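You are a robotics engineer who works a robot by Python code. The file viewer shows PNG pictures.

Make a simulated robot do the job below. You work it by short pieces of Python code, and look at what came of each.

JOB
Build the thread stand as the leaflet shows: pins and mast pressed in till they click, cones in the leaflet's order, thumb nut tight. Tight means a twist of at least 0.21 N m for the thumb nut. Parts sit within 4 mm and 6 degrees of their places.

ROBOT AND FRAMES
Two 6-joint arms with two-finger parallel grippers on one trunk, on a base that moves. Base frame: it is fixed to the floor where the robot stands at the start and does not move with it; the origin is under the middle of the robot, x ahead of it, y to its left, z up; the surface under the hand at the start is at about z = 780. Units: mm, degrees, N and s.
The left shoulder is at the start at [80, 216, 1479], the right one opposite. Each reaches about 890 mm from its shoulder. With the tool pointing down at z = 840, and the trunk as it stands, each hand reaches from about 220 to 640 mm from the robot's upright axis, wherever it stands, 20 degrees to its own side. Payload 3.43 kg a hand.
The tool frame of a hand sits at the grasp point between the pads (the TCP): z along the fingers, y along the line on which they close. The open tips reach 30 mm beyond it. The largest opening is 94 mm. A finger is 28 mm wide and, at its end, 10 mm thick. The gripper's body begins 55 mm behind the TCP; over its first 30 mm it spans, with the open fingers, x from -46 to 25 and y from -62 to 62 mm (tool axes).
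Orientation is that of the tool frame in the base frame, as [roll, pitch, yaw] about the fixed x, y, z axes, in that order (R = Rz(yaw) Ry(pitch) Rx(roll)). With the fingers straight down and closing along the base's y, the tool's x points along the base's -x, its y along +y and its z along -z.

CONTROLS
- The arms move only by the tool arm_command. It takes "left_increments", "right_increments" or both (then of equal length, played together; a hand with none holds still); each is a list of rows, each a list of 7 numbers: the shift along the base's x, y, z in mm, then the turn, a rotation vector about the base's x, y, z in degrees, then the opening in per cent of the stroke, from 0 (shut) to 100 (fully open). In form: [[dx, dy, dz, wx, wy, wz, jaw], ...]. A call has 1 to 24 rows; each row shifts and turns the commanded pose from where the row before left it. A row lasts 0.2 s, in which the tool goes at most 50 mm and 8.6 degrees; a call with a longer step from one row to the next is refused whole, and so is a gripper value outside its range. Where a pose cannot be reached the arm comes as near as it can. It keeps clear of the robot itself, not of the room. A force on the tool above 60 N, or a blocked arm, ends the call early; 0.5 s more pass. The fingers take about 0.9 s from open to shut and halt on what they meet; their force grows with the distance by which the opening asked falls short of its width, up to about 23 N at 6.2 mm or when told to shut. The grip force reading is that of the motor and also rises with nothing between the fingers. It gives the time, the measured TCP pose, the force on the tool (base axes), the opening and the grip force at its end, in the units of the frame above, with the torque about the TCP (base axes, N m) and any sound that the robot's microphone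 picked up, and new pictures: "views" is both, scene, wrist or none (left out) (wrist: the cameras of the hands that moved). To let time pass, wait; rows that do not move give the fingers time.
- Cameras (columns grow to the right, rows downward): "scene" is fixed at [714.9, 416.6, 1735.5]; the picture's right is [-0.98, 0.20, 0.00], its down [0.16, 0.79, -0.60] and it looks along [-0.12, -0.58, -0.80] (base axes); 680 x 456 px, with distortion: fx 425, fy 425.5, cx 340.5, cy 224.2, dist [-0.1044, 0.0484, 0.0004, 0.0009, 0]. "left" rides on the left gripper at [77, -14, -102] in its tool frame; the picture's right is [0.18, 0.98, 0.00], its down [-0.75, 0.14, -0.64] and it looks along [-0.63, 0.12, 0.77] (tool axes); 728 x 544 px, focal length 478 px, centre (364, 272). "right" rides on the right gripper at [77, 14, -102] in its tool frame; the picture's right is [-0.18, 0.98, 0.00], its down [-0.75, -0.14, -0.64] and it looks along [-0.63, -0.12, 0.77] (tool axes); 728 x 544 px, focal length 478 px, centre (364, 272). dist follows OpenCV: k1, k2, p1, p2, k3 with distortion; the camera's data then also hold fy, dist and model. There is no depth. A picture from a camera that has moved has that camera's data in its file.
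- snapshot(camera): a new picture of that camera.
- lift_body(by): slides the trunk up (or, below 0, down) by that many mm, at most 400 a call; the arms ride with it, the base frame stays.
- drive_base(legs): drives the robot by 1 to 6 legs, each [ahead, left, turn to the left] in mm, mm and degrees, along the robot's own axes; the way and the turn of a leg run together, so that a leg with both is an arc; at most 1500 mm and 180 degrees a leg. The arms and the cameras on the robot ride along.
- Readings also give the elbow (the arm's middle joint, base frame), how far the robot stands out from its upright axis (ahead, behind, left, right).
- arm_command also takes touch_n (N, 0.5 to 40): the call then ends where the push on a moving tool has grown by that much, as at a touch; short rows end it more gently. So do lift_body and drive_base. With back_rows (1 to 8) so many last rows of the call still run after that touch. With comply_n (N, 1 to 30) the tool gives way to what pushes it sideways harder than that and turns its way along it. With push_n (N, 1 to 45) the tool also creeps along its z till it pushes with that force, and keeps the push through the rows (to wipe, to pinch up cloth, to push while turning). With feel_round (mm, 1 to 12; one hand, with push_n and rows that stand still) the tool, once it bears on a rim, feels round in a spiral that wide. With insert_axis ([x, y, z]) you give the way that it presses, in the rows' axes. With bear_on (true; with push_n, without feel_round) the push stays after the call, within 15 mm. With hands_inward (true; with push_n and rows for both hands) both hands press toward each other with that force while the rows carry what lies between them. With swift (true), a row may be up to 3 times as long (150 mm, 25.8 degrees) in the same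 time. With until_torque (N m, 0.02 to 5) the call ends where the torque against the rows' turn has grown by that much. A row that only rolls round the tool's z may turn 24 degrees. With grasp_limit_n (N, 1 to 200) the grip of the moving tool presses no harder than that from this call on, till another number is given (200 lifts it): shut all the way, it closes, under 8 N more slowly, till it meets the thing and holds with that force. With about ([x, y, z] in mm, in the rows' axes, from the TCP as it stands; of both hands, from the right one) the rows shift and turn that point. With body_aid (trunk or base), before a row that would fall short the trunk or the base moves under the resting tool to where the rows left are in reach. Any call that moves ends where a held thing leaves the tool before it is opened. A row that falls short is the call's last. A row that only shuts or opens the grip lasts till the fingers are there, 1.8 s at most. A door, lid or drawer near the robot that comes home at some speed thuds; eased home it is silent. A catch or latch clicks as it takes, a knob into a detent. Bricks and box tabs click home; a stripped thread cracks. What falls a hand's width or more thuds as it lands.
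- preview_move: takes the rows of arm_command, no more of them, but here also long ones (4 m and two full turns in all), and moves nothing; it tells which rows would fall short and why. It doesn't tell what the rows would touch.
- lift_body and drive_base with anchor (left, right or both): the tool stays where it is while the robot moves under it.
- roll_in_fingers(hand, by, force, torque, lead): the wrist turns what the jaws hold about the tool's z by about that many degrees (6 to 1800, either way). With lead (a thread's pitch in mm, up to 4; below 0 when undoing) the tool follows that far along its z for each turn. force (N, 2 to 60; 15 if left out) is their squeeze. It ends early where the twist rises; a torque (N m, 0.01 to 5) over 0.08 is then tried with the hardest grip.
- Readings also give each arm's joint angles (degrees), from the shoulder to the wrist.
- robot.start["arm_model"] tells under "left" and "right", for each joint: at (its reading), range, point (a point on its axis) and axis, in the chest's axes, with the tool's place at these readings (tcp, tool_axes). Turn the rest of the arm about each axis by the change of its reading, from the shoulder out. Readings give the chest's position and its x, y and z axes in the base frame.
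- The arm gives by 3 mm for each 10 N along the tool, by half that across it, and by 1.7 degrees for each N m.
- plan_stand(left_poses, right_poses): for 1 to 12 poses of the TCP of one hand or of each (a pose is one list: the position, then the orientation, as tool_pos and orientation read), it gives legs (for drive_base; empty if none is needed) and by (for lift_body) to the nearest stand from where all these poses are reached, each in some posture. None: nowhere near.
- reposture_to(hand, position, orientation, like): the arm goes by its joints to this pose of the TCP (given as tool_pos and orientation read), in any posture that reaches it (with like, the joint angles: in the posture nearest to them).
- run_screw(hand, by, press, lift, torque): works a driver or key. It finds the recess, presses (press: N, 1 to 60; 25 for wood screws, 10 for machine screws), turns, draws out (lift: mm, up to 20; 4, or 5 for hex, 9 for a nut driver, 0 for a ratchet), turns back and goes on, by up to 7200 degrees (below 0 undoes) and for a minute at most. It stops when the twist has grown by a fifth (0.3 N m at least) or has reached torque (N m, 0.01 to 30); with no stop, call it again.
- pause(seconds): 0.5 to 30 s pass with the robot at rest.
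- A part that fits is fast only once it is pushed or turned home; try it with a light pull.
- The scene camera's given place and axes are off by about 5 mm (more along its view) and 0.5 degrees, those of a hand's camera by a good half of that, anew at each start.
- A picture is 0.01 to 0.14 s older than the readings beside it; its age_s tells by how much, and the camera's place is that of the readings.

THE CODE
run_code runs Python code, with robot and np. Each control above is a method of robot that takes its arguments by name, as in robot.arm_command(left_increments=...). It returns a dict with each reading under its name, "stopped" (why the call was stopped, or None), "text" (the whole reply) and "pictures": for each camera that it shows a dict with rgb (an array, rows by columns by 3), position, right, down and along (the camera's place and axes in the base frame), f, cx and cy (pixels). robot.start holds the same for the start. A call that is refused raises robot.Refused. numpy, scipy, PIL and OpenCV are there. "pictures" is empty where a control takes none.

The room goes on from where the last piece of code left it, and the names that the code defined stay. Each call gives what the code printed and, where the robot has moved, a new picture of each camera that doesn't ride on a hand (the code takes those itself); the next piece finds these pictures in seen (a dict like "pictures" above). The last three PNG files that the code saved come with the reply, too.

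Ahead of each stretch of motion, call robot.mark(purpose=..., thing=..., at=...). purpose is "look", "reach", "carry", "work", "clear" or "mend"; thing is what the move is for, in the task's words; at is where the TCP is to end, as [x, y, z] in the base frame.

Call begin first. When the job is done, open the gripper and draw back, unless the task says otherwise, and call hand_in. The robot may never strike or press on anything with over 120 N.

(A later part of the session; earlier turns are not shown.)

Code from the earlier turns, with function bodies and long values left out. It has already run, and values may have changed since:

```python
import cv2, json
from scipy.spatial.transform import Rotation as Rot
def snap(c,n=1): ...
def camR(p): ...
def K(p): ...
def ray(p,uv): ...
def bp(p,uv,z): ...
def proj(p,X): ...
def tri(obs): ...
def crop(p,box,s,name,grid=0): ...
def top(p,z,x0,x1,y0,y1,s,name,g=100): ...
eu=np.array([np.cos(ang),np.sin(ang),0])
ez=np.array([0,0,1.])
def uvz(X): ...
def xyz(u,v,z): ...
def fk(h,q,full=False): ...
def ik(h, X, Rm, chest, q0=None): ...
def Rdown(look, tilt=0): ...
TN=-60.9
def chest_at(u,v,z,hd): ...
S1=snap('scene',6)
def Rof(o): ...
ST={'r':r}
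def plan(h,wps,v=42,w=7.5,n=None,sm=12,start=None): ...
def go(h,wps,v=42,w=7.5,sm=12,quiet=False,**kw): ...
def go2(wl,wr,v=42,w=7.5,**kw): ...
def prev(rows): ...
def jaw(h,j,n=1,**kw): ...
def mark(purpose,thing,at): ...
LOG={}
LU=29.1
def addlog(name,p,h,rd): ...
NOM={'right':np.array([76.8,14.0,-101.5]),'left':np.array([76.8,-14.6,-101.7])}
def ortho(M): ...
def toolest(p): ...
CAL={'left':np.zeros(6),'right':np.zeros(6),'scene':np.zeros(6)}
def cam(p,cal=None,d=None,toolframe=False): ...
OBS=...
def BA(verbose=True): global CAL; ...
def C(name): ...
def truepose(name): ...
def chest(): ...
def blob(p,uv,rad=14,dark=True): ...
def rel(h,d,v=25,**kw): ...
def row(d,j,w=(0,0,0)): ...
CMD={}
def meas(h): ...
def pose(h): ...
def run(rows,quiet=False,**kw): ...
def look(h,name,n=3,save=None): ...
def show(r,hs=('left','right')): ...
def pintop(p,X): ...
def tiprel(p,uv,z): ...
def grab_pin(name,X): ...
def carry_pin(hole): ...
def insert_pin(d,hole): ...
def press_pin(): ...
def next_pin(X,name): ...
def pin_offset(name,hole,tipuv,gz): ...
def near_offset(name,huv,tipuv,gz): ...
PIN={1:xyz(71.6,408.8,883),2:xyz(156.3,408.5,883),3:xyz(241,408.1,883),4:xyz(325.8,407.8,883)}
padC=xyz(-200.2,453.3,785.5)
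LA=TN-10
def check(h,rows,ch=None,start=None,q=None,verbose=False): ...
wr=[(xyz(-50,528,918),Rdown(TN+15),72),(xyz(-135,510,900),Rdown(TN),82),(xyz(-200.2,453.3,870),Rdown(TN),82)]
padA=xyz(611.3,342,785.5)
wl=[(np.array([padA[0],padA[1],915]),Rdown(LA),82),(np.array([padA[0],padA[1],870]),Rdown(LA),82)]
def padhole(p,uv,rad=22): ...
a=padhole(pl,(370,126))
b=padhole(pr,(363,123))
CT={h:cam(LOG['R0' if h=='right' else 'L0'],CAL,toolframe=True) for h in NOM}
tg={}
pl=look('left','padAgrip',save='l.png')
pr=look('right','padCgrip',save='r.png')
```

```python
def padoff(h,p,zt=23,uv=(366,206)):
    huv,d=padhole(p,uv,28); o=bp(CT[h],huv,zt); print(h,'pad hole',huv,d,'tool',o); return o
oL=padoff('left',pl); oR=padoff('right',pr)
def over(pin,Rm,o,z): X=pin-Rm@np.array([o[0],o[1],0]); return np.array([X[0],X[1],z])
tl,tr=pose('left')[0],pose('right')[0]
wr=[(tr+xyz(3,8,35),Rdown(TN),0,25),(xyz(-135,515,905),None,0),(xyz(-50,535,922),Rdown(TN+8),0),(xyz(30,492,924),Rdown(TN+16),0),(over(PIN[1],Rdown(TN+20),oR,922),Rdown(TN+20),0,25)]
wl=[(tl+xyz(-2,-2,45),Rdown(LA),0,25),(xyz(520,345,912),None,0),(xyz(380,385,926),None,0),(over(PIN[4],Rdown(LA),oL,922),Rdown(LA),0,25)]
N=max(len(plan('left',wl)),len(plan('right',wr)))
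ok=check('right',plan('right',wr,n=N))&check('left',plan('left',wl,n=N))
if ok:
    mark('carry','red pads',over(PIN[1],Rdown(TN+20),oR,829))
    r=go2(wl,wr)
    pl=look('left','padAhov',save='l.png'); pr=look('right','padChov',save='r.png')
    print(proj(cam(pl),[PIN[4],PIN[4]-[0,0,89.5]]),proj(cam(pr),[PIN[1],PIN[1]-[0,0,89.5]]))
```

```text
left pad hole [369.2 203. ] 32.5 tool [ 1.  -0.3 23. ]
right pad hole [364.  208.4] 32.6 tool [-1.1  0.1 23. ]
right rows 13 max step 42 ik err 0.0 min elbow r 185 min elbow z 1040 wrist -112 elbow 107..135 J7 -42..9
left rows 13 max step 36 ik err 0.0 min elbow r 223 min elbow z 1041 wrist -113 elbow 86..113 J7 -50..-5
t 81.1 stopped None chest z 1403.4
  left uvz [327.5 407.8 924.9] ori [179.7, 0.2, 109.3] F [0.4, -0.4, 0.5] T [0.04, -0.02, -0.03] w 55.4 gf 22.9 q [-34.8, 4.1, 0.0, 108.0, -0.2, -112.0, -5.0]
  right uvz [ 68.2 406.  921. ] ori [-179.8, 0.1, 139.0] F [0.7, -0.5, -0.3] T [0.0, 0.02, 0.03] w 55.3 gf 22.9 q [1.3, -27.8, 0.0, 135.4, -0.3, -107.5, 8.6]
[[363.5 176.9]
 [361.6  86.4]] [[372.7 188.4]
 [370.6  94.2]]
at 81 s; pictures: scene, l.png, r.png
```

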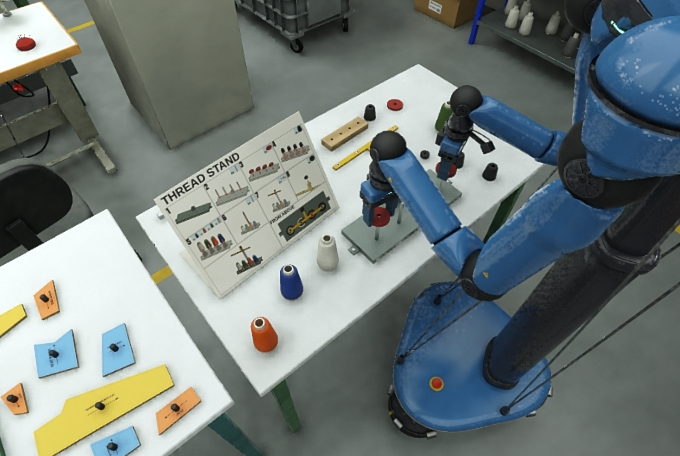

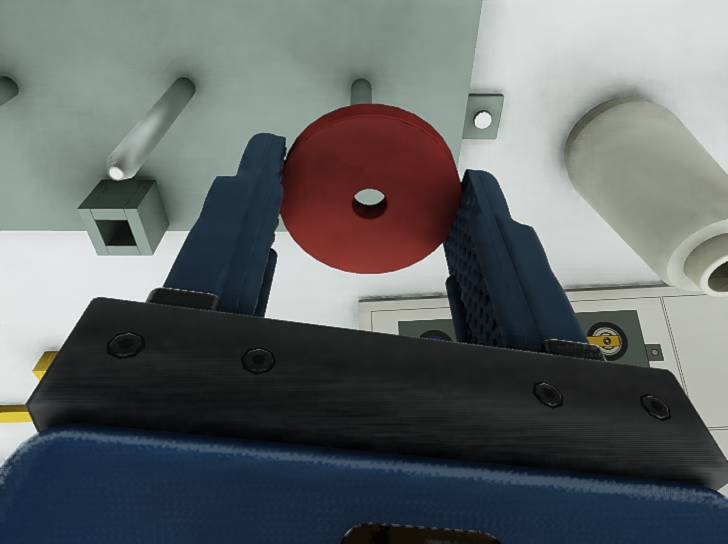

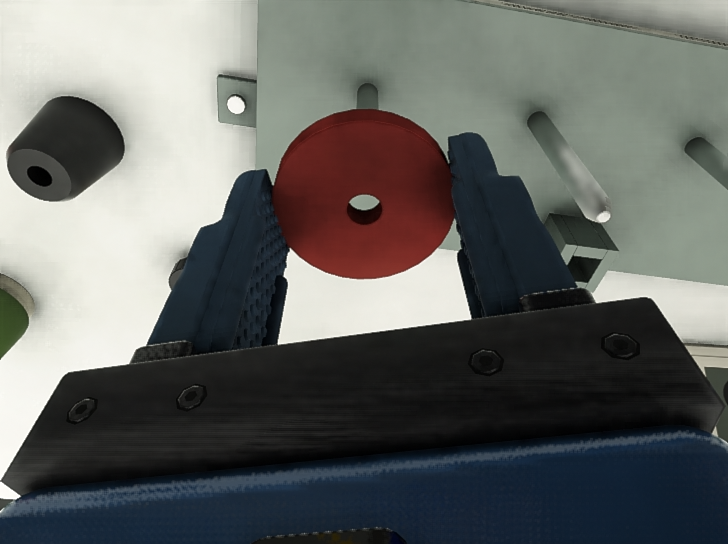

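```python
d={}
for h,p,base,nb,k,kn,o in (('left',pl,(361,88.5),(116.5,173),4,3,oL),('right',pr,(367.3,94),(603.5,216),1,2,oR)):
    t,Rt=toolest(p); c=cam(p); B=bp(c,base,793.6); Nn=bp(c,nb,883.5)+PIN[k]-PIN[kn]; Hh=t+Rt@o
    print(h,uvz(B),uvz(Nn),'pad hole',uvz(Hh),'cmd',uvz(pose(h)[0]-t)); d[h]=((B+Nn)/2-Hh)*[1,1,0]; print(uvz(d[h]))
z={h:pose(h)[0][2] for h in d}
r=run({h:[row(d[h]+[0,0,917-z[h]],0),row([0,0,-5],0),row([0,0,-5],0),row([0,0,-5],0)] for h in d},touch_n=3)
pl=look('left','padAin',save='l.png'); pr=look('right','padCin',save='r.png')
```

```text
left [325.5 408.8 793.6] [326.8 406.5 883.5] pad hole [327.4 406.3 902.2] cmd [-0.9  1.2 -2.2]
[-1.2  1.4  0. ]
right [ 70.  408.9 793.6] [ 68.8 406.6 883.5] pad hole [ 68.5 408.1 897.3] cmd [-0.  -1.1  0.7]
[ 0.9 -0.4  0. ]
t 82.5 stopped None chest z 1403.4
  left uvz [325.9 408.4 904. ] ori [179.8, 0.2, 109.2] F [0.0, -0.4, -0.1] T [0.0, 0.02, 0.01] w 55.4 gf 22.5 q [-35.0, 3.6, 0.0, 104.7, -0.2, -108.0, -4.7]
  right uvz [ 71.2 408.6 902.9] ori [-179.8, 0.1, 139.0] F [0.3, 0.7, 0.6] T [0.01, 0.01, 0.03] w 55.3 gf 23.0 q [0.7, -28.1, 0.0, 132.3, -0.3, -104.2, 9.3]
at 82 s; pictures: scene, l.png, r.png
```

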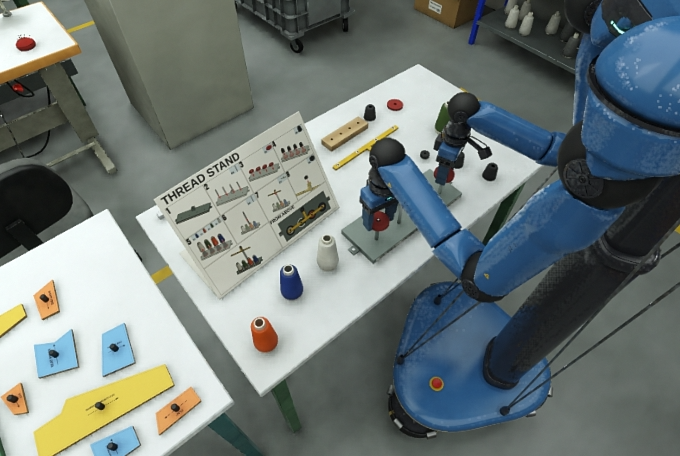

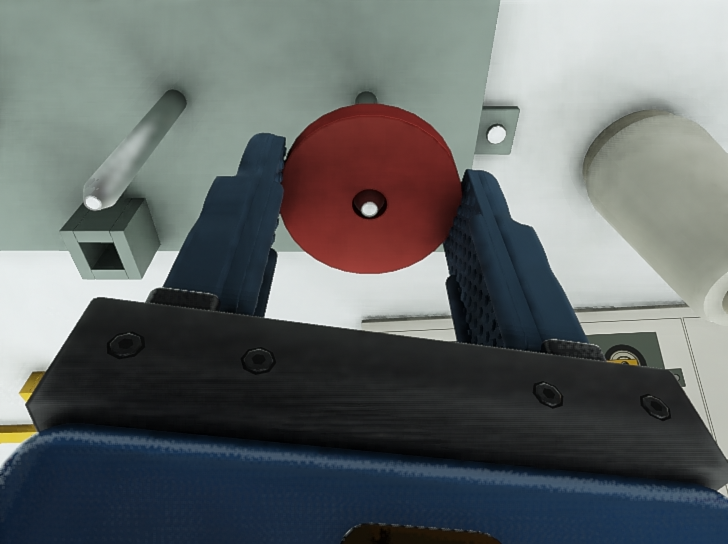

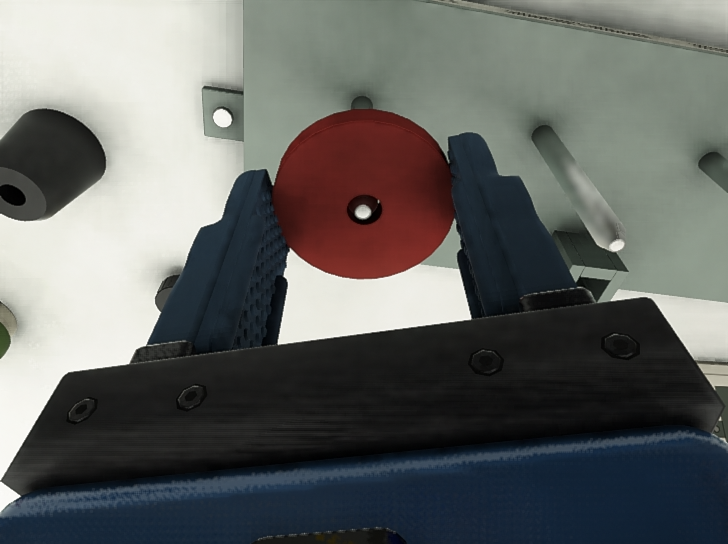

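```python
z={h:pose(h)[0][2] for h in d}
r=run({h:[row([0,0,(832-z[h])*f],0) for f in (.15,.25,.25,.22,.13)] for h in d})
if not r['stopped'] and max(r['left_contact_force'][2],r['right_contact_force'][2])<6:
    mark('clear','red pads',pose('right')[0]+[0,0,92])
    r=run({h:[row([0,0,0],74)] for h in d})
pl=look('left','padArel',save='l.png'); pr=look('right','padCrel',save='r.png')
```

```text
t 84.0 stopped None chest z 1403.4
  left uvz [324.7 408.  832.2] ori [179.7, 0.1, 109.3] F [-0.6, 3.2, 2.2] T [0.11, 0.03, -0.01] w 55.4 gf 23.1 q [-35.3, 2.7, 0.0, 93.1, -0.3, -95.7, -4.5]
  right uvz [ 69.8 407.6 832.6] ori [-179.8, 0.1, 139.0] F [0.4, 0.3, -0.3] T [-0.02, -0.01, -0.03] w 55.3 gf 23.3 q [0.8, -28.4, 0.0, 119.9, -0.3, -91.4, 9.2]
t 84.7 stopped None chest z 1403.3
  left uvz [322.8 409.3 832. ] ori [179.8, 0.0, 109.2] F [-0.6, -1.0, -0.8] T [0.01, 0.03, -0.04] w 69.5 gf 0.0 q [-35.3, 2.8, 0.0, 92.9, -0.3, -95.6, -4.4]
  right uvz [ 69.9 408.9 832.4] ori [-179.8, 0.1, 139.0] F [0.1, 1.1, -0.5] T [0.01, 0.01, 0.01] w 69.4 gf 0.1 q [1.1, -28.4, 0.0, 119.9, -0.3, -91.4, 8.9]
at 85 s; pictures: scene, l.png, r.png
```

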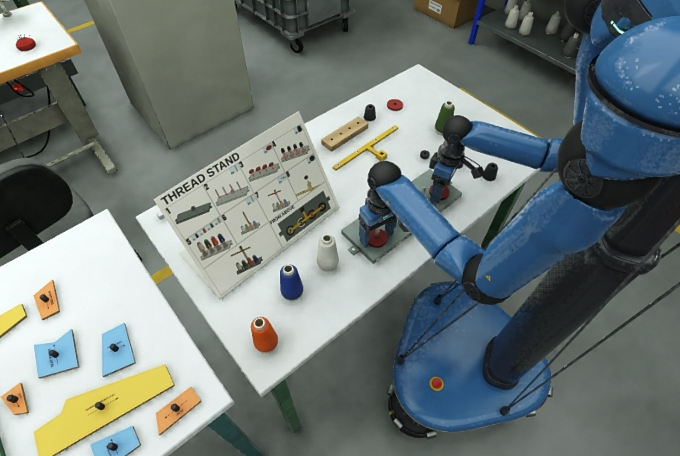

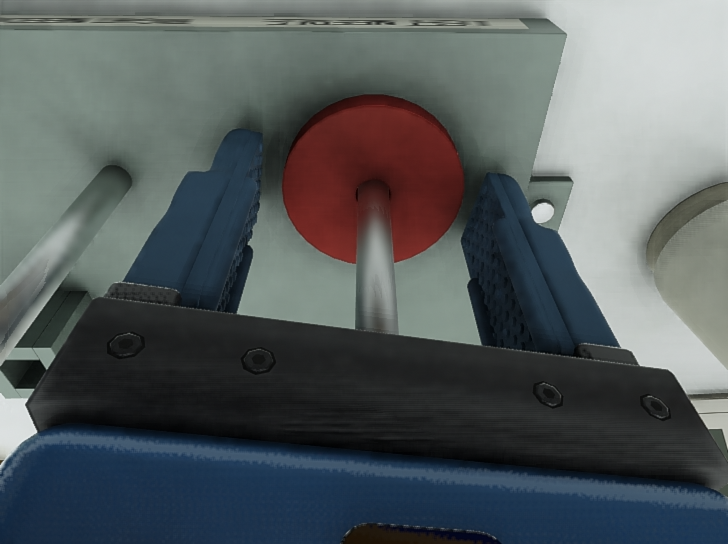

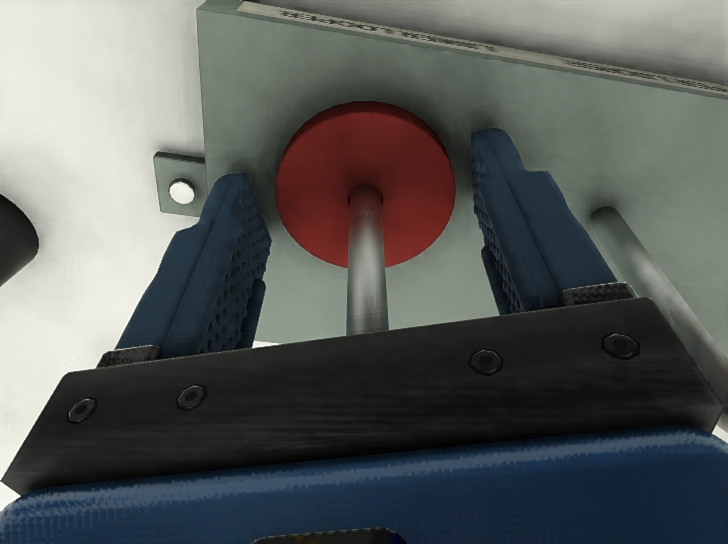

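```python
def fast(h,X,Rm,ch):
    hd=np.radians(ch[3]); f=np.array([np.cos(hd),np.sin(hd),0]); l=np.array([-np.sin(hd),np.cos(hd),0])
    Sh=np.array(ch[:3])+79.7*f+(215.7 if h=='left' else -215.7)*l; W=X-205*Rm[:,2]; D=W-Sh; d=np.hypot(D[0],D[1]); L=np.linalg.norm(D)
    a,b=364.4,319.7; Lc=min(L,683.9); sh=np.arccos((a*a+Lc*Lc-b*b)/(2*a*Lc)); up=np.arctan2(d,-D[2])-sh; e=np.array([D[0],D[1],0])/d
    E=Sh+a*(np.sin(up)*e-np.cos(up)*ez); q4=192.5-np.degrees(np.arccos((a*a+b*b-Lc*Lc)/(2*a*b)))
    fa=np.radians(np.degrees(up)-5.85+q4); F=np.sin(fa)*e-np.cos(fa)*ez
    bend=np.degrees(np.arccos(F@Rm[:,2])); q1=np.degrees(np.arctan2(e@l,e@f))
    return dict(L=L,r=np.hypot(*(E-ch[:3])[:2]),q4=q4,bend=bend,q1=q1,E=E,W=W)
def segd(P,A,B): t=np.clip((P-A)@(B-A)/((B-A)@(B-A)),0,1); return np.linalg.norm(A+t*(B-A)-P)
LEAF=[xyz(324+9*s,566+156*s,780+256*s) for s in np.linspace(.5,1,5)]+[xyz(333+s,722-.07*s,1036) for s in (30,60,100)]
def marg(h,X,Rm,ch,leaf=False):
    o=fast(h,X,Rm,ch); m=min(680-o['L'],o['r']-184,(146-o['q4'])*4,(114.5-o['bend'])*4,(105-abs(o['q1']))*4)
    if leaf: m=min(m,min(segd(P,o['E'],o['W']) for P in LEAF)-55)
    return m
res=[]
for hd in (-35,-25,-15,-5,5):
  for ur in range(160,400,20):
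    for zt in (1300,1325,1350,1375,1403):
      ch=chest_at(ur,80,zt,hd)
      for tl in (15,22):
        m1=marg('right',xyz(350,819,814),Rdown(LU,tl),ch,True)
        if m1<-5: continue
        m2=max(marg('right',xyz(241,408,922),Rdown(lk,tl),ch) for lk in (LU,LU-30,LU-60,LU-90,LU+30))
        m3=marg('right',xyz(258,795,828),Rdown(LU),ch,True); m4=marg('right',xyz(326,408,938),Rdown(LU),ch)
        m5=marg('right',xyz(-20,808,828),Rdown(LU),ch); m6=marg('right',xyz(241,408,938),Rdown(LU),ch)
        res.append((min(m1,m2,m3,m4,m5,m6),hd,ur,zt,tl,m1,m2,m3,m4,m5,m6))
res.sort(reverse=True)
for x in res[:12]: print(np.array(x))
```

```text
[   7.9  -15.   260.  1403.    22.     9.3   22.3   32.2    7.9   16.8
   12.1]
[   5.1   -5.   200.  1403.    22.    15.5   25.8   34.7    5.1   32.8
   12.4]
[   5.1   -5.   200.  1403.    15.     7.5   22.5   34.7    5.1   32.8
   12.4]
[   4.4  -15.   260.  1403.    15.     4.4   19.7   32.2    7.9   16.8
   12.1]
[   4.   -15.   240.  1403.    22.     5.8   26.4   34.4    4.    22.1
   20.4]
[   4.   -15.   240.  1403.    15.     5.6   23.9   34.4    4.    22.1
   20.4]
[   1.6   -5.   180.  1403.    22.    11.4   31.    36.7    1.6   37.6
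   21.3]
[   1.6   -5.   180.  1403.    15.    10.4   27.7   36.7    1.6   37.6
   21.3]
[   0.8  -15.   220.  1403.    22.     1.8   31.5   36.3    0.8   26.9
   18.4]
[   0.8  -15.   220.  1403.    15.     0.9   29.    36.3    0.8   26.9
   18.4]
[  -1.2   -5.   160.  1403.    22.     6.7   37.    38.6   -1.2   41.8
   15.7]
[  -1.2   -5.   160.  1403.    15.     5.    33.8   38.6   -1.2   41.8
   15.7]
at 85 s; pictures: none, as the robot has not moved
```

```python
S5=snap('scene',6)
crop(S1,(370,130,680,456),4,'a.png',20); crop(S5,(370,130,680,456),4,'b.png',20)
print(chest())
```

```text
(151.1, -1.6, 1403.3, -31.046301075505497)
at 85 s; pictures: a.png, b.png
```

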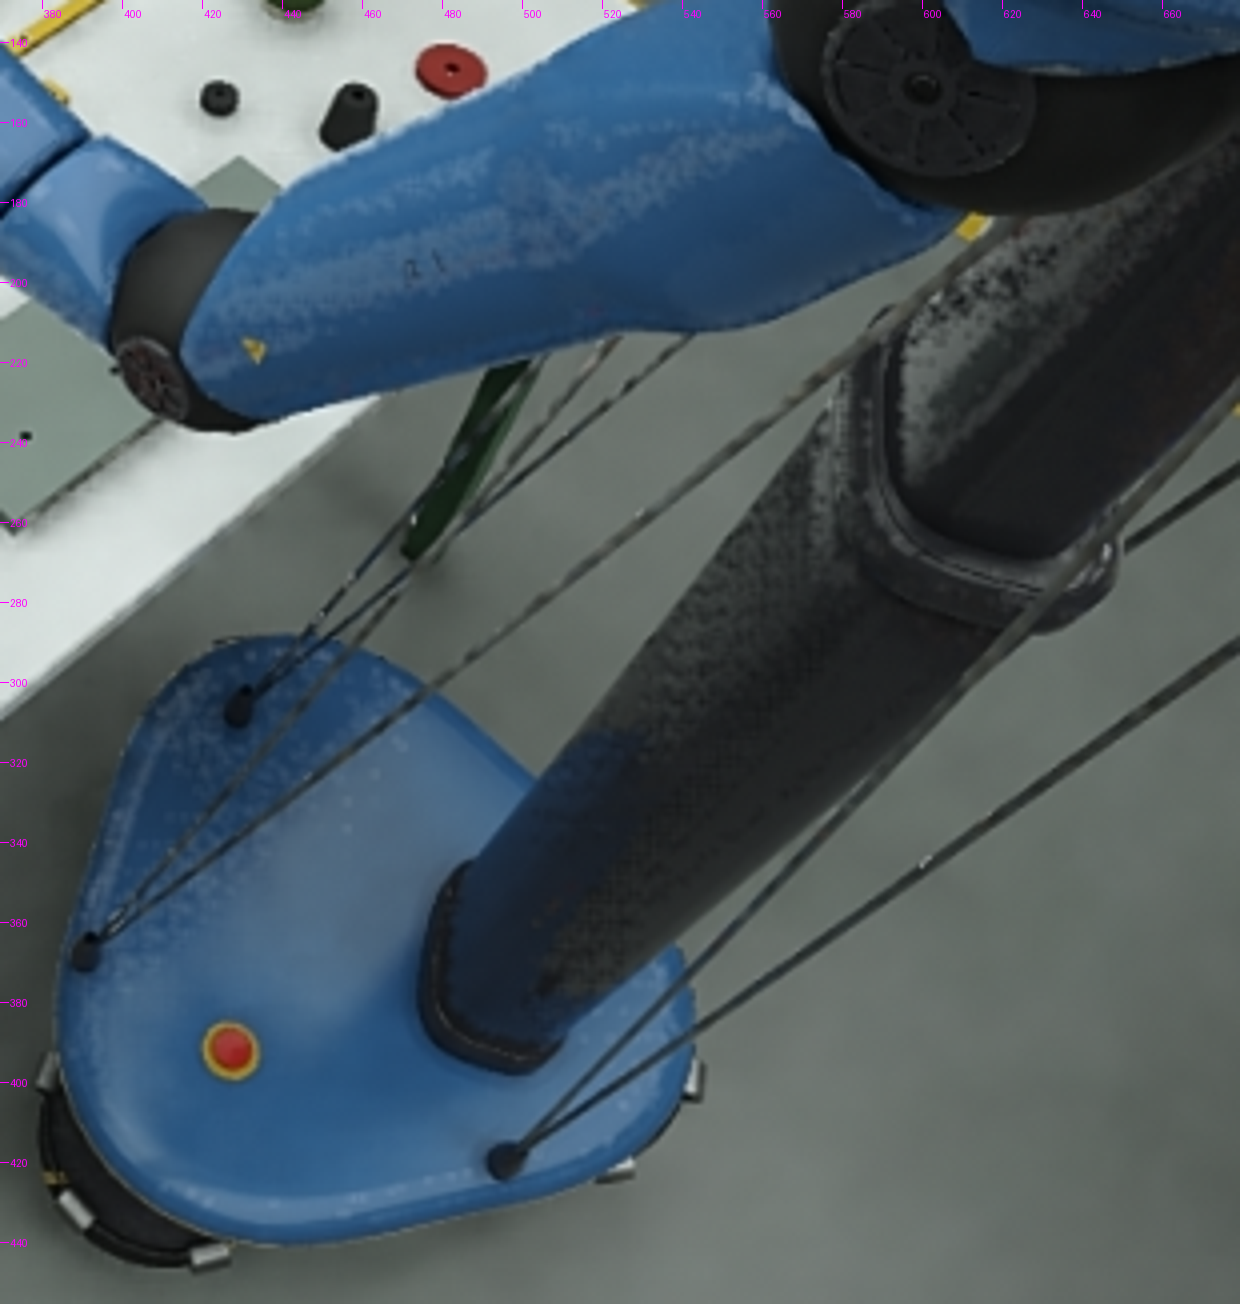

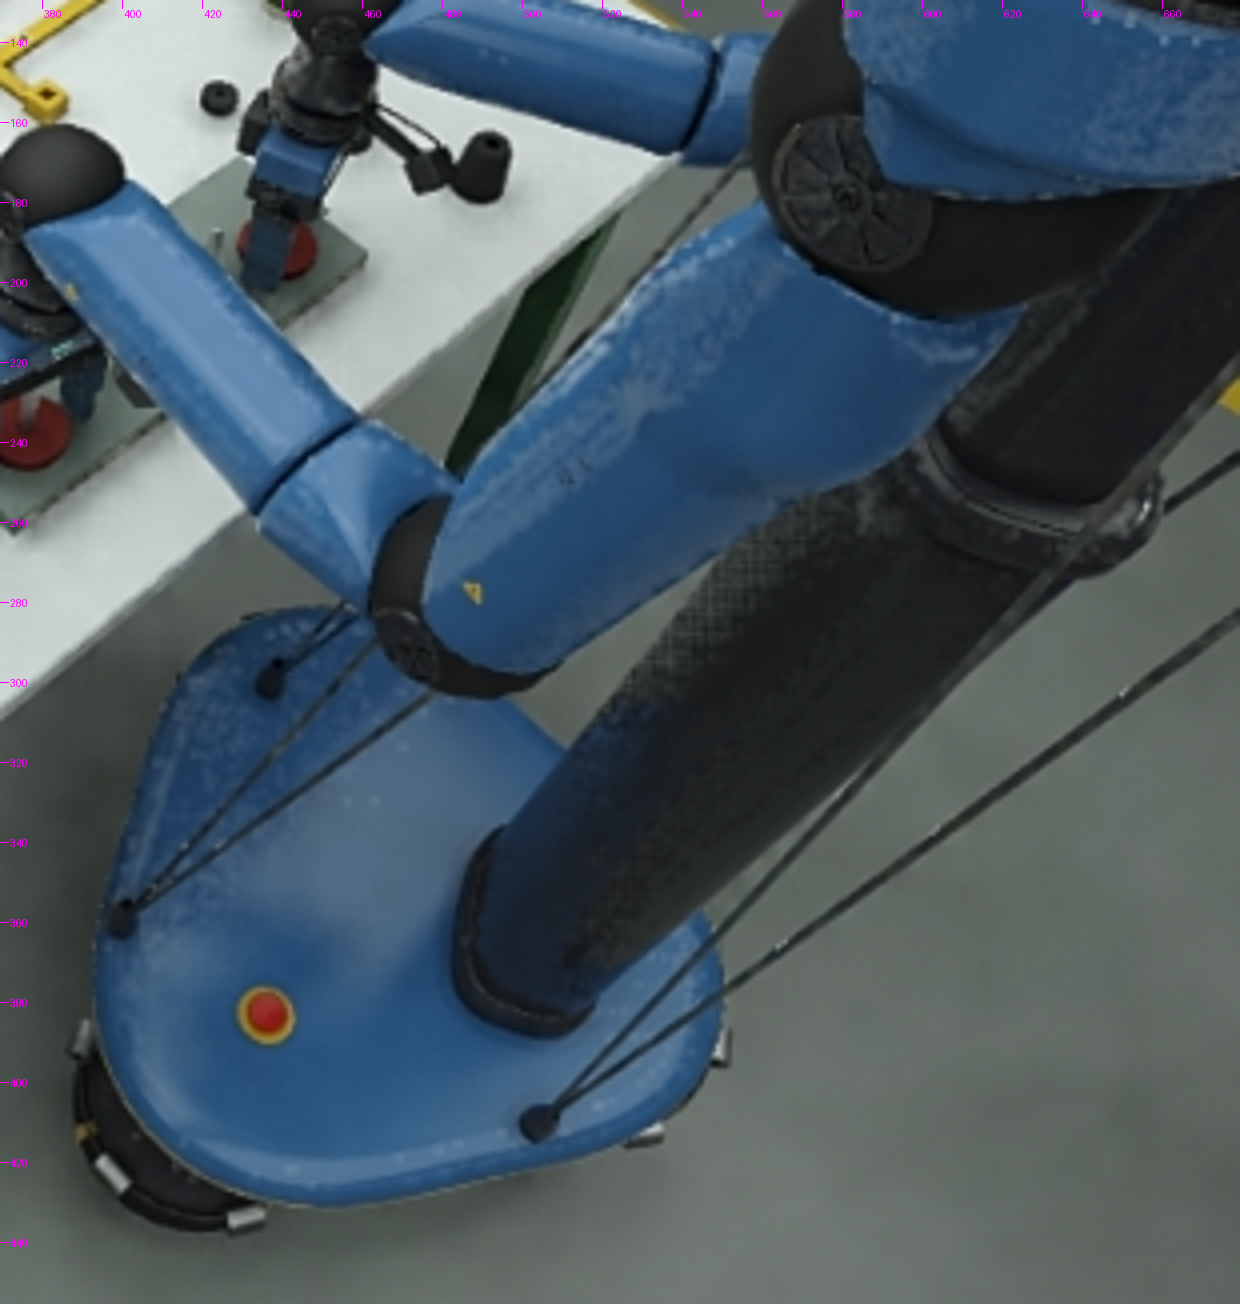

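```python
def inrobot(c,x,y,hd):
    Rz=Rot.from_euler('z',-hd,degrees=True).as_matrix(); q=dict(c); q['position']=Rz@(c['position']-np.array([x,y,0]))
    for k in('right','down','along'): q[k]=Rz@c[k]
    return q
cs=cam(LOG['S']); c0=inrobot(cs,0.3,1.5,0); c1=inrobot(cs,191.5,21,-31)
for n,a,b in (('A',(460,386.7),(391.5,368)),('B',(453.7,311),(430,307)),('C',(566,378),(496,419.5))): print(n,tri([(c0,a),(c1,b)]))
W={'A1':([(460,386.7),(653.7,141)],[(391.5,368),(524.5,215)]),'A2':([(460,386.7),(622.5,266)],[(391.5,368),(622.5,186)]),
   'B1':([(453.7,311),(615,130)],[(430,307),(506,218.7)]),'B2':([(453.7,311),(632.5,130)],[(430,307),(543.7,213.7)])}
for n,(a,b) in W.items():
    n0=np.cross(*ray(c0,a)); n1=np.cross(*ray(c1,b))
    print(n,[np.linalg.solve(np.array([n0,n1,ez]),[n0@c0['position'],n1@c1['position'],z]) for z in (300,760,1050,1400)],np.degrees(np.arccos(abs(n0@n1)/np.linalg.norm(n0)/np.linalg.norm(n1))))
print('edge',[uvz(bp(cs,uv,780)) for uv in ((261,394),(557,151),(400,274))],uvz(bp(cam(LOG['h4hov']),(650,0),780)),uvz(bp(cam(LOG['h4hov']),(604,300),780)))
```

```text
A (array([220.5, 106.8, 268.2]), [1.11, 1.11])
B (array([ 146. , -165.6,  270.5]), [1.18, 1.18])
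C (array([-150.9,  163.3,  281.3]), [0.28, 0.28])
A1 [array([214.7, 103.5, 300. ]), array([122.4,  39.7, 760. ]), array([  64.3,   -0.5, 1050. ]), array([  -5.9,  -49. , 1400. ])] 33.563474094548106
A2 [array([214.8, 108.4, 300. ]), array([114.9, 111.5, 760. ]), array([  51.8,  113.5, 1050. ]), array([ -24.2,  115.9, 1400. ])] 35.27077576564776
B1 [array([ 142.5, -162.9,  300. ]), array([  78.1, -138.6,  760. ]), array([  37.6, -123.3, 1050. ]), array([ -11.4, -104.8, 1400. ])] 33.21437800638109
B2 [array([ 139.7, -163.6,  300. ]), array([  20.4, -157.2,  760. ]), array([ -54.9, -153.2, 1050. ]), array([-145.7, -148.3, 1400. ])] 27.026466755172848
edge [array([795.2, 274.2, 780. ]), array([-390.4,  280.9,  780. ]), array([347.1, 293. , 780. ])] [308.9 282.5 780. ] [481.9 279.6 780. ]
at 85 s; pictures: none, as the robot has not moved
```

```python
CMD.clear(); tl,tr=pose('left')[0],pose('right')[0]
padB=xyz(-132.6,795.3,787)
wr=[(np.array([tr[0],tr[1],926]),Rdown(TN+20),76),(xyz(-110,750,915),Rdown(TN),82),(np.array([padB[0],padB[1],868]),Rdown(TN),82)]
wl=[(np.array([tl[0],tl[1],928]),Rdown(LA),76),(xyz(440,300,940),Rdown(TN+15,8),85),(xyz(550,235,945),Rdown(TN+35,15),90)]
N=max(len(plan('left',wl)),len(plan('right',wr)))
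ok=check('right',plan('right',wr,n=N))&check('left',plan('left',wl,n=N))
if ok:
    mark('reach','red pad',[padB[0],padB[1],811])
    r=go2(wl,wr)
    pr=look('right','padBpre',save='r.png'); uv=padhole(pr,proj(cam(pr),padB)); X=bp(cam(pr),uv[0],787); print(uv,uvz(X))
```

```text
right rows 15 max step 39 ik err 0.0 min elbow r 193 min elbow z 1039 wrist -112 elbow 50..135 J7 -12..9
left rows 15 max step 27 ik err 0.0 min elbow r 193 min elbow z 1039 wrist -112 elbow 95..133 J7 -10..-1
t 88.8 stopped None chest z 1403.4
  left uvz [551.8 233.9 944.4] ori [-179.9, 15.3, 154.1] F [0.4, -0.8, -1.0] T [-0.01, 0.02, 0.0] w 84.5 gf 0.0 q [17.0, -18.9, 0.0, 132.6, 3.2, -98.8, -11.0]
  right uvz [-129.8  793.2  865.9] ori [180.0, -0.1, 119.3] F [-0.2, -0.3, -0.6] T [-0.01, -0.02, -0.03] w 76.1 gf 0.2 q [41.8, 35.4, 0.0, 51.2, 0.0, -86.7, -12.1]
(array([358.1, 135.4]), np.float64(26.9)) [-132.2  795.   787. ]
at 89 s; pictures: scene, r.png
```

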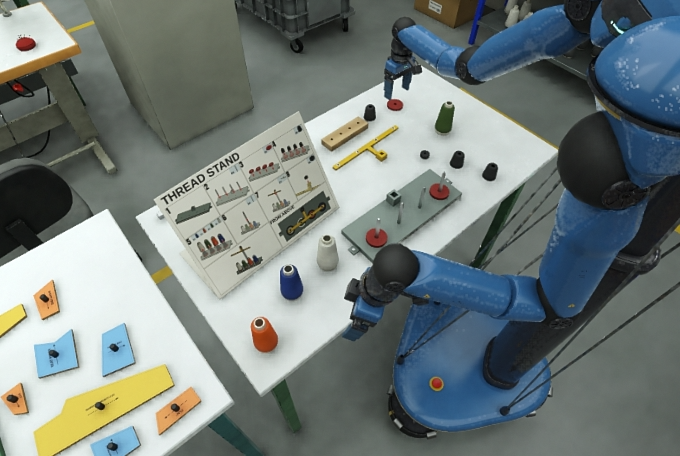

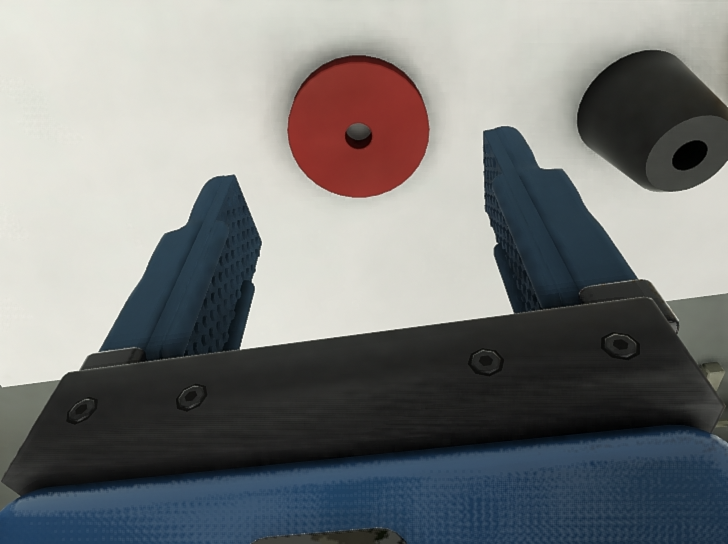

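```python
tgt=np.array([X[0],X[1],811.5])
r=go('right',[(tgt+[0,0,14],Rdown(TN),76),(tgt,None,72,12)],v=28)
r=jaw('right',0)
pr=look('right','padBgrip'); gz=toolest(pr)[0][2]; oR=padoff('right',pr,gz-787)
assert 53<r['right_gripper_width']<58
tr=pose('right')[0]; Rp=Rdown(TN+20)
wr=[(tr+xyz(0,-4,40),Rdown(TN),0,25),(xyz(-60,690,905),None,0),(xyz(125,455,926),Rp,0),(over(PIN[2],Rp,oR,922),Rp,0,25)]
assert check('right',plan('right',wr))
mark('carry','red pad',over(PIN[2],Rp,oR,832))
r=go('right',wr)
pr=look('right','padBhov',save='r.png'); print(proj(cam(pr),[PIN[2]-[0,0,89.5],PIN[1],PIN[3]]))
```

```text
t 90.6 stopped None chest z 1403.4
  right uvz [-132.8  795.9  813.6] ori [180.0, -0.2, 119.3] F [0.1, -0.1, -0.3] T [0.0, 0.01, -0.02] w 67.3 gf 0.2 q [42.0, 42.0, 0.0, 28.7, 0.0, -70.8, -12.4]
t 91.9 stopped None chest z 1403.4
  right uvz [-133.4  796.1  814.1] ori [180.0, -0.2, 119.3] F [-0.5, 0.6, -0.3] T [-0.03, 0.0, -0.03] w 56.5 gf 22.9 q [42.1, 42.1, 0.0, 28.4, -0.1, -70.8, -12.4]
right pad hole [363.7 202. ] 32.7 tool [-0.9  0.  26.6]
right rows 16 max step 40 ik err 0.0 min elbow r 215 min elbow z 1039 wrist -112 elbow 36..129 J7 -12..28
t 95.6 stopped None chest z 1403.4
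  right uvz [155.8 406.  924.1] ori [-179.9, -0.1, 139.2] F [0.1, 0.6, -0.5] T [-0.01, 0.0, 0.0] w 56.5 gf 23.0 q [-18.0, -18.3, 0.0, 129.5, -0.1, -111.2, 27.8]
[[364.6  93.9]
 [108.  149.3]
 [595.9 218.8]]
at 96 s; pictures: scene, r.png
```

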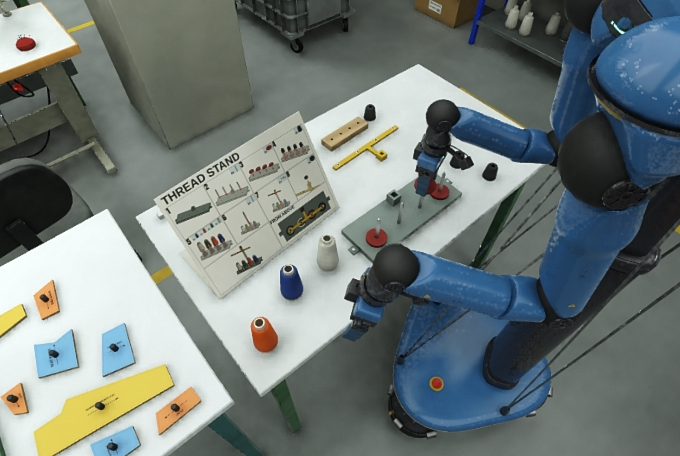

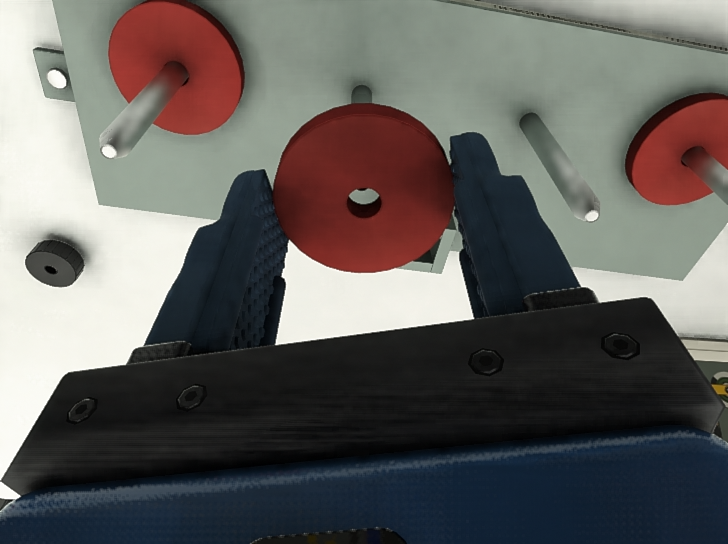

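```python
t,Rt=toolest(pr); c=cam(pr); A=bp(c,(108.5,150.5),883.5); B=bp(c,(592,215),883.5); Bs=bp(c,(361.5,95.5),793.6); Hh=t+Rt@oR
print(uvz(A),uvz(B),uvz(Bs),uvz(Hh),uvz(pose('right')[0]-t)); dd=((A+B+Bs)/3-Hh)*[1,1,0]; print(uvz(dd))
def thread(h,dd,z_in,z_end,rel_jaw,thing):
    z=pose(h)[0][2]
    r=run({h:[row(dd+[0,0,-2],0)]+[row([0,0,(z_in-z+2)/3],0)]*3},touch_n=3.5)
    if r['stopped']: return False
    z=pose(h)[0][2]
    r=run({h:[row([0,0,(z_end-z)*f],0) for f in (.17,.27,.27,.2,.09)]})
    if r['stopped'] or r[h+'_contact_force'][2]>8: return False
    mark('clear',thing,pose(h)[0]+[0,0,90])
    r=jaw(h,rel_jaw); CMD.pop(h); return True
print(thread('right',dd,907,833,74,'red pad'))
pr=look('right','padBrel',save='r.png')
```

```text
[ 71.9 408.9 883.5] [238.5 406.5 883.5] [154.9 409.5 793.6] [155.8 406.7 896.5] [ 0.4  1.3 -0.3]
[-0.6  1.6  0. ]
t 96.8 stopped None chest z 1403.4
  right uvz [154.8 408.  905.3] ori [-179.9, -0.1, 139.2] F [0.2, -0.6, 0.6] T [0.02, 0.0, -0.01] w 56.5 gf 23.0 q [-17.5, -18.8, 0.0, 126.7, -0.1, -108.0, 27.3]
t 98.1 stopped None chest z 1403.4
  right uvz [156.2 408.  833.4] ori [-179.9, -0.1, 139.2] F [-0.2, -0.1, 0.1] T [0.03, -0.05, 0.0] w 56.5 gf 23.0 q [-17.7, -19.8, 0.0, 114.5, -0.1, -94.7, 27.5]
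t 98.9 stopped None chest z 1403.4
  right uvz [156.2 408.1 833.6] ori [-179.9, -0.1, 139.2] F [0.5, -0.2, 0.4] T [0.0, -0.01, 0.01] w 69.5 gf 0.1 q [-17.7, -19.8, 0.0, 114.5, -0.1, -94.7, 27.5]
True
at 99 s; pictures: scene, r.png
```

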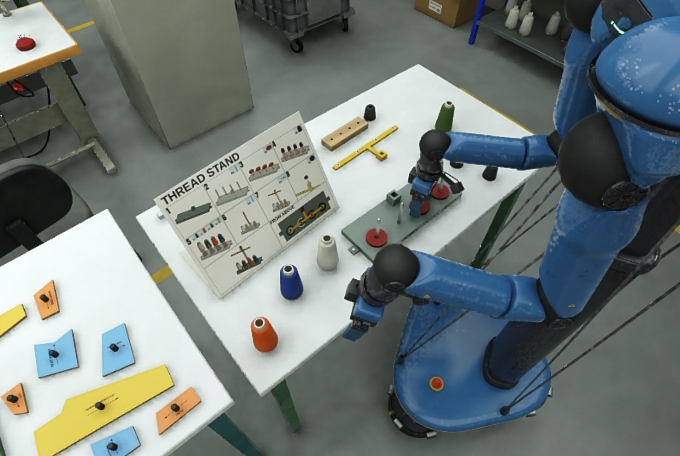

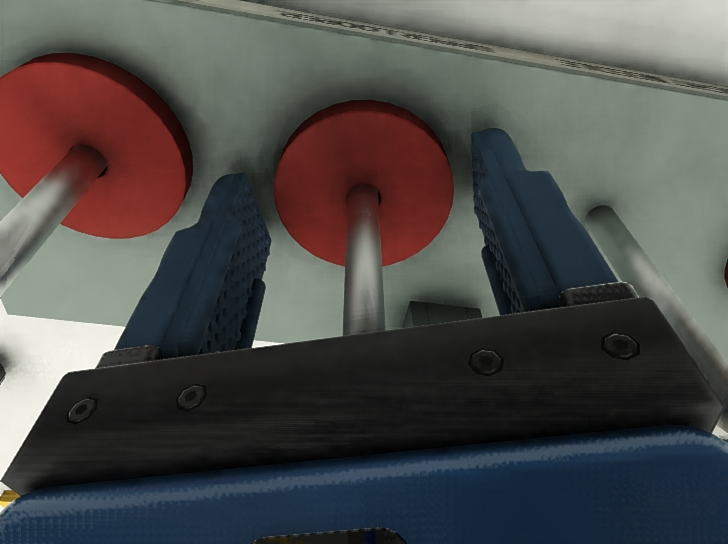

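```python
def leg_to(u,v,hd,frm=None):
    c=frm or chest(); D=xyz(u,v,0)[:2]-np.array(c[:2]); th=hd-c[3]; m=np.radians(c[3]+th/2)
    s=np.sinc(np.radians(th/2)/np.pi); return [float((D[0]*np.cos(m)+D[1]*np.sin(m))/s),float((-D[0]*np.sin(m)+D[1]*np.cos(m))/s),float(th)]
tr=pose('right')[0]
wr=[(np.array([tr[0],tr[1],926]),Rdown(TN+20),76),(xyz(180,650,925),Rdown(TN+60,5),82)]
assert check('right',plan('right',wr))
chF=chest_at(232,84,1403,-10)
w2=[(xyz(215,790,915),Rdown(LU,20),82),(xyz(300,818,885),Rdown(LU,20),82),(xyz(335,819,850),None,82),(xyz(351,819,814),None,76)]
st=(wr[-1][0],wr[-1][1]); check('right',plan('right',w2,start=st),chF,st,q=ik('right',*st,chF)[0],verbose=True)
for w in w2: o=fast('right',w[0],Rdown(LU,20),chF); print(round(min(segd(P,o['E'],o['W']) for P in LEAF)),round(o['L']))
mark('reach','red pad',xyz(351,819,814))
r=go('right',wr)
lg=leg_to(232,84,-10); print(lg)
ST['r']=robot.drive_base(legs=[lg],anchor='right'); CMD.clear(); show(ST['r']); print(uvz(chest()[:3]),chest()[3])
```

```text
right rows 9 max step 42 ik err 0.0 min elbow r 226 min elbow z 1039 wrist -112 elbow 96..128 J7 -34..28
    [184.2 666.9 923.8] [  50.3    1.7    0.   110.4    6.6 -109.3  -60.6] 0.0 275
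    [191.9 697.7 921.6] [  51.     6.3    0.   104.2   10.3 -107.6  -66.9] 0.0 303
    [199.6 728.5 919.4] [  51.6   11.1    0.    97.1   13.8 -105.8  -73.4] 0.0 332
    [207.3 759.2 917.2] [  52.1   16.3    0.    88.9   17.2 -103.7  -80.2] 0.0 363
    [218.4 787.8 913.7] [  52.    21.6    0.    79.8   20.4 -101.1  -87.1] 0.0 393
    [252.1 802.2 901.9] [ 48.2  24.1   0.   73.8  20.1 -96.5 -84.7] 0.0 404
    [289.  814.2 888.4] [ 44.1  26.9   0.   67.   19.9 -91.3 -82.3] 0.0 416
    [320.6 818.6 864.3] [ 40.8  29.2   0.   58.8  19.8 -84.7 -81.1] 0.0 425
    [343.4 819.  830.9] [ 38.3  32.1   0.   47.7  20.1 -76.2 -81.7] 0.0 437
    [351. 819. 814.] [ 37.5  34.3   0.   40.7  20.6 -71.4 -82.7] 0.0 446
right rows 10 max step 41 ik err 0.0 min elbow r 275 min elbow z 1042 wrist -109 elbow 41..110 J7 -87..-61
197 571
125 615
89 640
73 663
t 101.2 stopped None chest z 1403.4
  right uvz [176.7 651.2 926.7] ori [179.7, 5.2, 179.0] F [0.4, 1.0, -0.2] T [0.02, -0.02, -0.01] w 77.6 gf 0.1 q [5.8, 13.1, 0.0, 96.6, 3.3, -105.6, -34.9]
[72.83658636407962, 70.6758287066045, 21.038437138114507]
t 104.8 stopped None chest z 1403.1
  left uvz [678.1  87.8 945.5] ori [180.0, 15.3, 174.5] F [-0.3, -0.4, 0.5] T [0.02, -0.01, -0.01] w 84.5 gf 0.0 q [17.0, -18.8, 0.0, 132.6, 3.2, -98.8, -11.0]
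  right uvz [165.8 652.6 926.3] ori [179.7, 5.2, 178.3] F [-1.0, 0.5, -1.0] T [0.02, -0.02, -0.01] w 77.6 gf 0.0 q [50.7, -0.4, 0.0, 113.4, 4.9, -110.6, -57.7]
[ 227.6   86.2 1403.1] -10.561583465703652
at 105 s; pictures: scene
```

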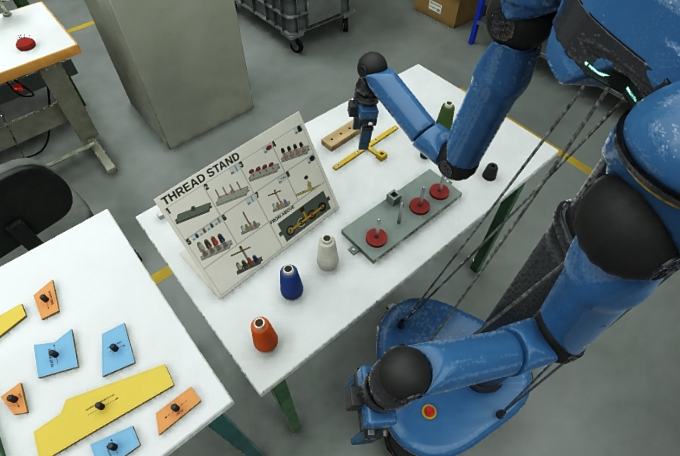

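```python
wr=[(xyz(210,790,918),Rdown(LU,20),82),(xyz(290,817,895),Rdown(LU,20),82)]
assert check('right',plan('right',wr))
r=go('right',wr)
pr=look('right','padDpre',save='r.png'); S6=snap('scene',4)
uv=padhole(pr,proj(cam(pr),xyz(357,819,787))); X=bp(cam(pr),uv[0],787); print(uv,uvz(X))
```

```text
right rows 8 max step 40 ik err 0.0 min elbow r 276 min elbow z 1042 wrist -110 elbow 67..111 J7 -85..-61
t 106.8 stopped None chest z 1403.1
  right uvz [291.7 818.  897.3] ori [179.9, 19.7, -151.0] F [-1.1, -0.3, -0.5] T [-0.01, 0.01, -0.01] w 77.6 gf 0.0 q [42.5, 27.4, 0.0, 67.9, 19.5, -92.4, -80.8]
(array([365.7, 138.2]), np.float64(19.1)) [355.5 820.6 787. ]
at 107 s; pictures: scene, r.png
```

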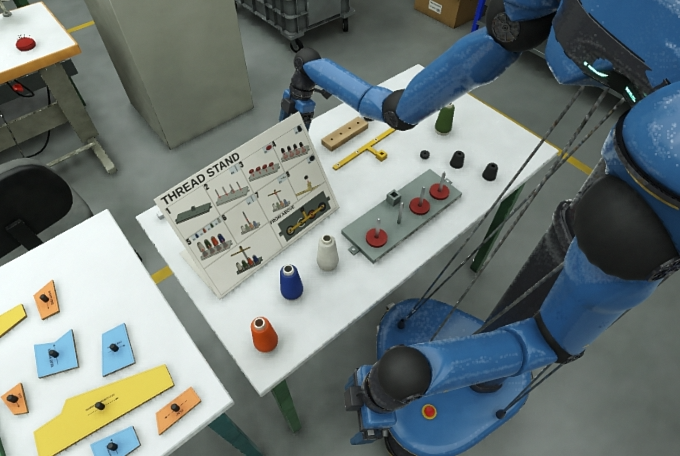

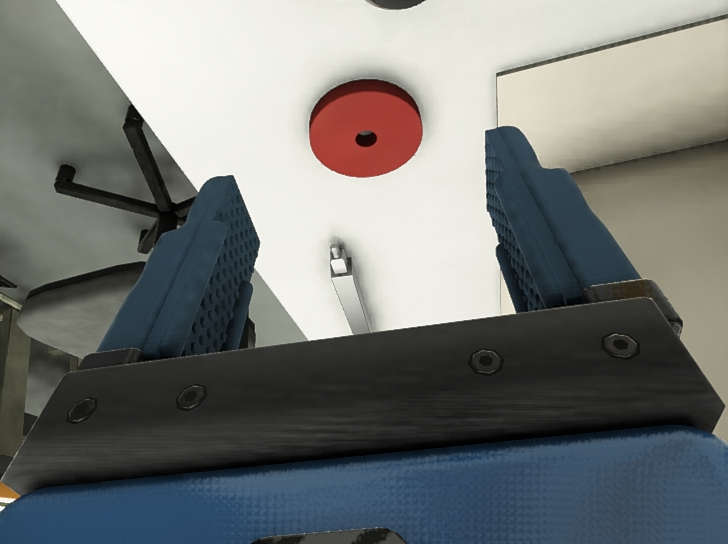

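```python
c=cam(pr); crop(pr,(300,220,400,345),8,'a.png',10)
print('stud tip',uvz(bp(c,(334,243),787)),'tenon',uvz(bp(c,(338,266),792)),'far',uvz(bp(c,(361,333),794)))
print('foot',[uvz(bp(c,uv,782)) for uv in((497,74),(728,18),(570,173),(728,141),(500,300))])
print('chair',[uvz(bp(c,uv,60)) for uv in((63,183),(133,120),(168,222),(146,240))],[uvz(bp(c,uv,470)) for uv in((20,305),(140,265),(80,290),(70,350),(252,335))])
print('back edge',[uvz(bp(c,uv,780)) for uv in((57,0),(200,190),(308,340))])
print('scene chair',[uvz(bp(cs,uv,z)) for uv,z in(((92,210),470),((70,200),850),((30,160),850),((138,255),60))])
```

```text
stud tip [442.6 857.5 787. ] tenon [464.1 859.8 792. ] far [579.8 864.7 794. ]
foot [array([335.9, 755. , 782. ]), array([329.8, 658. , 782. ]), array([416. , 707.5, 782. ]), array([410.7, 622.3, 782. ]), array([575.6, 737.8, 782. ])]
chair [array([1008.8, 1707.9,   60. ]), array([ 860. , 1411.5,   60. ]), array([1233.8, 1534. ,   60. ]), array([1301.2, 1646.6,   60. ])] [array([ 940.1, 1636.7,  470. ]), array([ 867. , 1320.9,  470. ]), array([ 919. , 1483.5,  470. ]), array([1179.4, 1705.6,  470. ]), array([1236.3, 1245. ,  470. ])]
back edge [array([265.5, 924. , 780. ]), array([378.7, 922.3, 780. ]), array([611.4, 923.5, 780. ])]
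scene chair [array([ 909.4, 1367.7,  470. ]), array([ 921.6, 1028.9,  850. ]), array([ 965.1, 1275.3,  850. ]), array([ 862.8, 1398.4,   60. ])]
at 107 s; pictures: a.png
```

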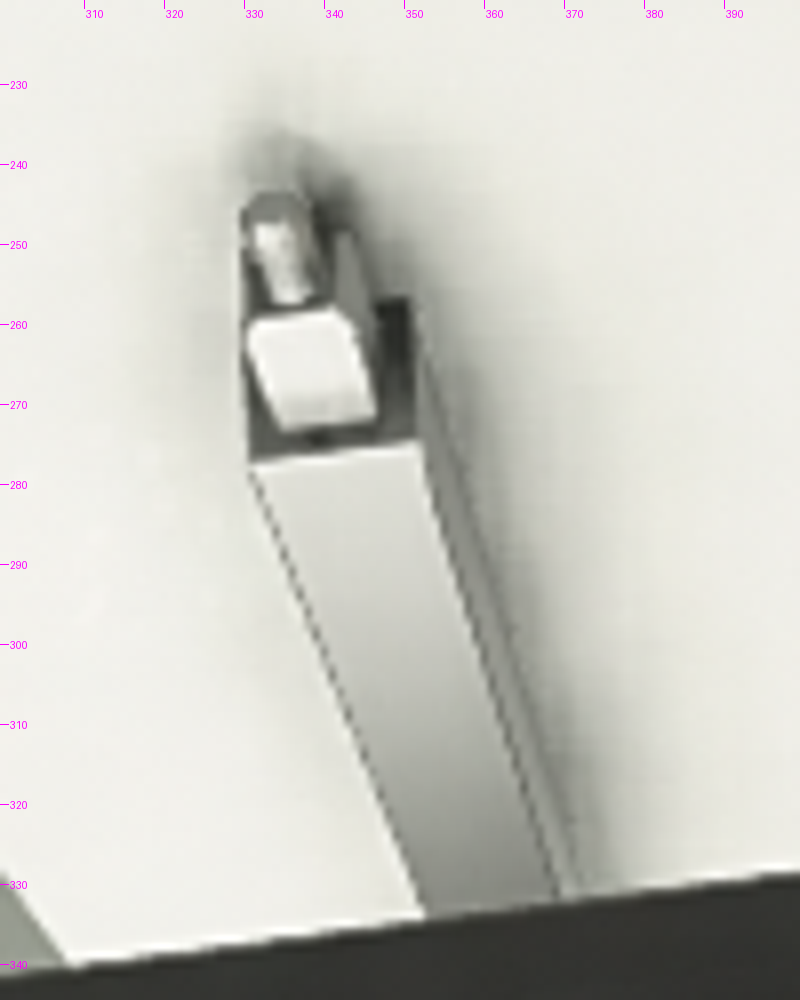

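```python
Rp=Rdown(LU,20); tgt=np.array([X[0],X[1],813.5])-1.3*eu
wr=[(tgt+xyz(-18,0,40),Rp,80),(tgt+[0,0,8],None,76,20)]
assert check('right',plan('right',wr))
r=go('right',wr,v=30)
r=run({'right':[row((tgt-pose('right')[0])/2,74)]*2},touch_n=2.5)
pr=look('right','padDat',save='a.png')
r=jaw('right',0)
pr=look('right','padDgrip',save='r.png'); uv=padhole(pr,(364,200),30); t,Rt=toolest(pr); oD=Rt.T@(bp(cam(pr),uv[0],787)-t); print(uv,oD,uvz(t+Rt@oD))
```

```text
right rows 5 max step 34 ik err 0.0 min elbow r 420 min elbow z 1101 wrist -89 elbow 42..64 J7 -81..-80
t 109.0 stopped None chest z 1402.7
  right uvz [354.3 816.9 819.5] ori [179.9, 19.9, -151.0] F [0.4, -0.4, -0.9] T [0.03, 0.01, 0.04] w 71.3 gf 0.0 q [35.9, 33.3, 0.0, 43.7, 20.3, -73.0, -80.8]
t 110.2 stopped None chest z 1402.7
  right uvz [354.7 822.6 814.4] ori [179.8, 19.9, -151.0] F [-0.1, 0.0, -0.6] T [0.03, 0.01, 0.01] w 69.5 gf 0.1 q [36.1, 35.8, 0.0, 38.2, 20.7, -70.2, -82.1]
t 111.5 stopped None chest z 1402.6
  right uvz [354.9 823.5 812. ] ori [-180.0, 20.2, -150.9] F [-0.4, -0.1, 0.5] T [-0.04, 0.03, -0.02] w 56.9 gf 23.2 q [36.1, 35.8, 0.0, 38.1, 20.9, -70.0, -82.3]
(array([358.8, 181.1]), np.float64(29.7)) [ 7.7  0.1 24.8] [356.2 823.4 787. ]
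at 112 s; pictures: scene, a.png, r.png
```

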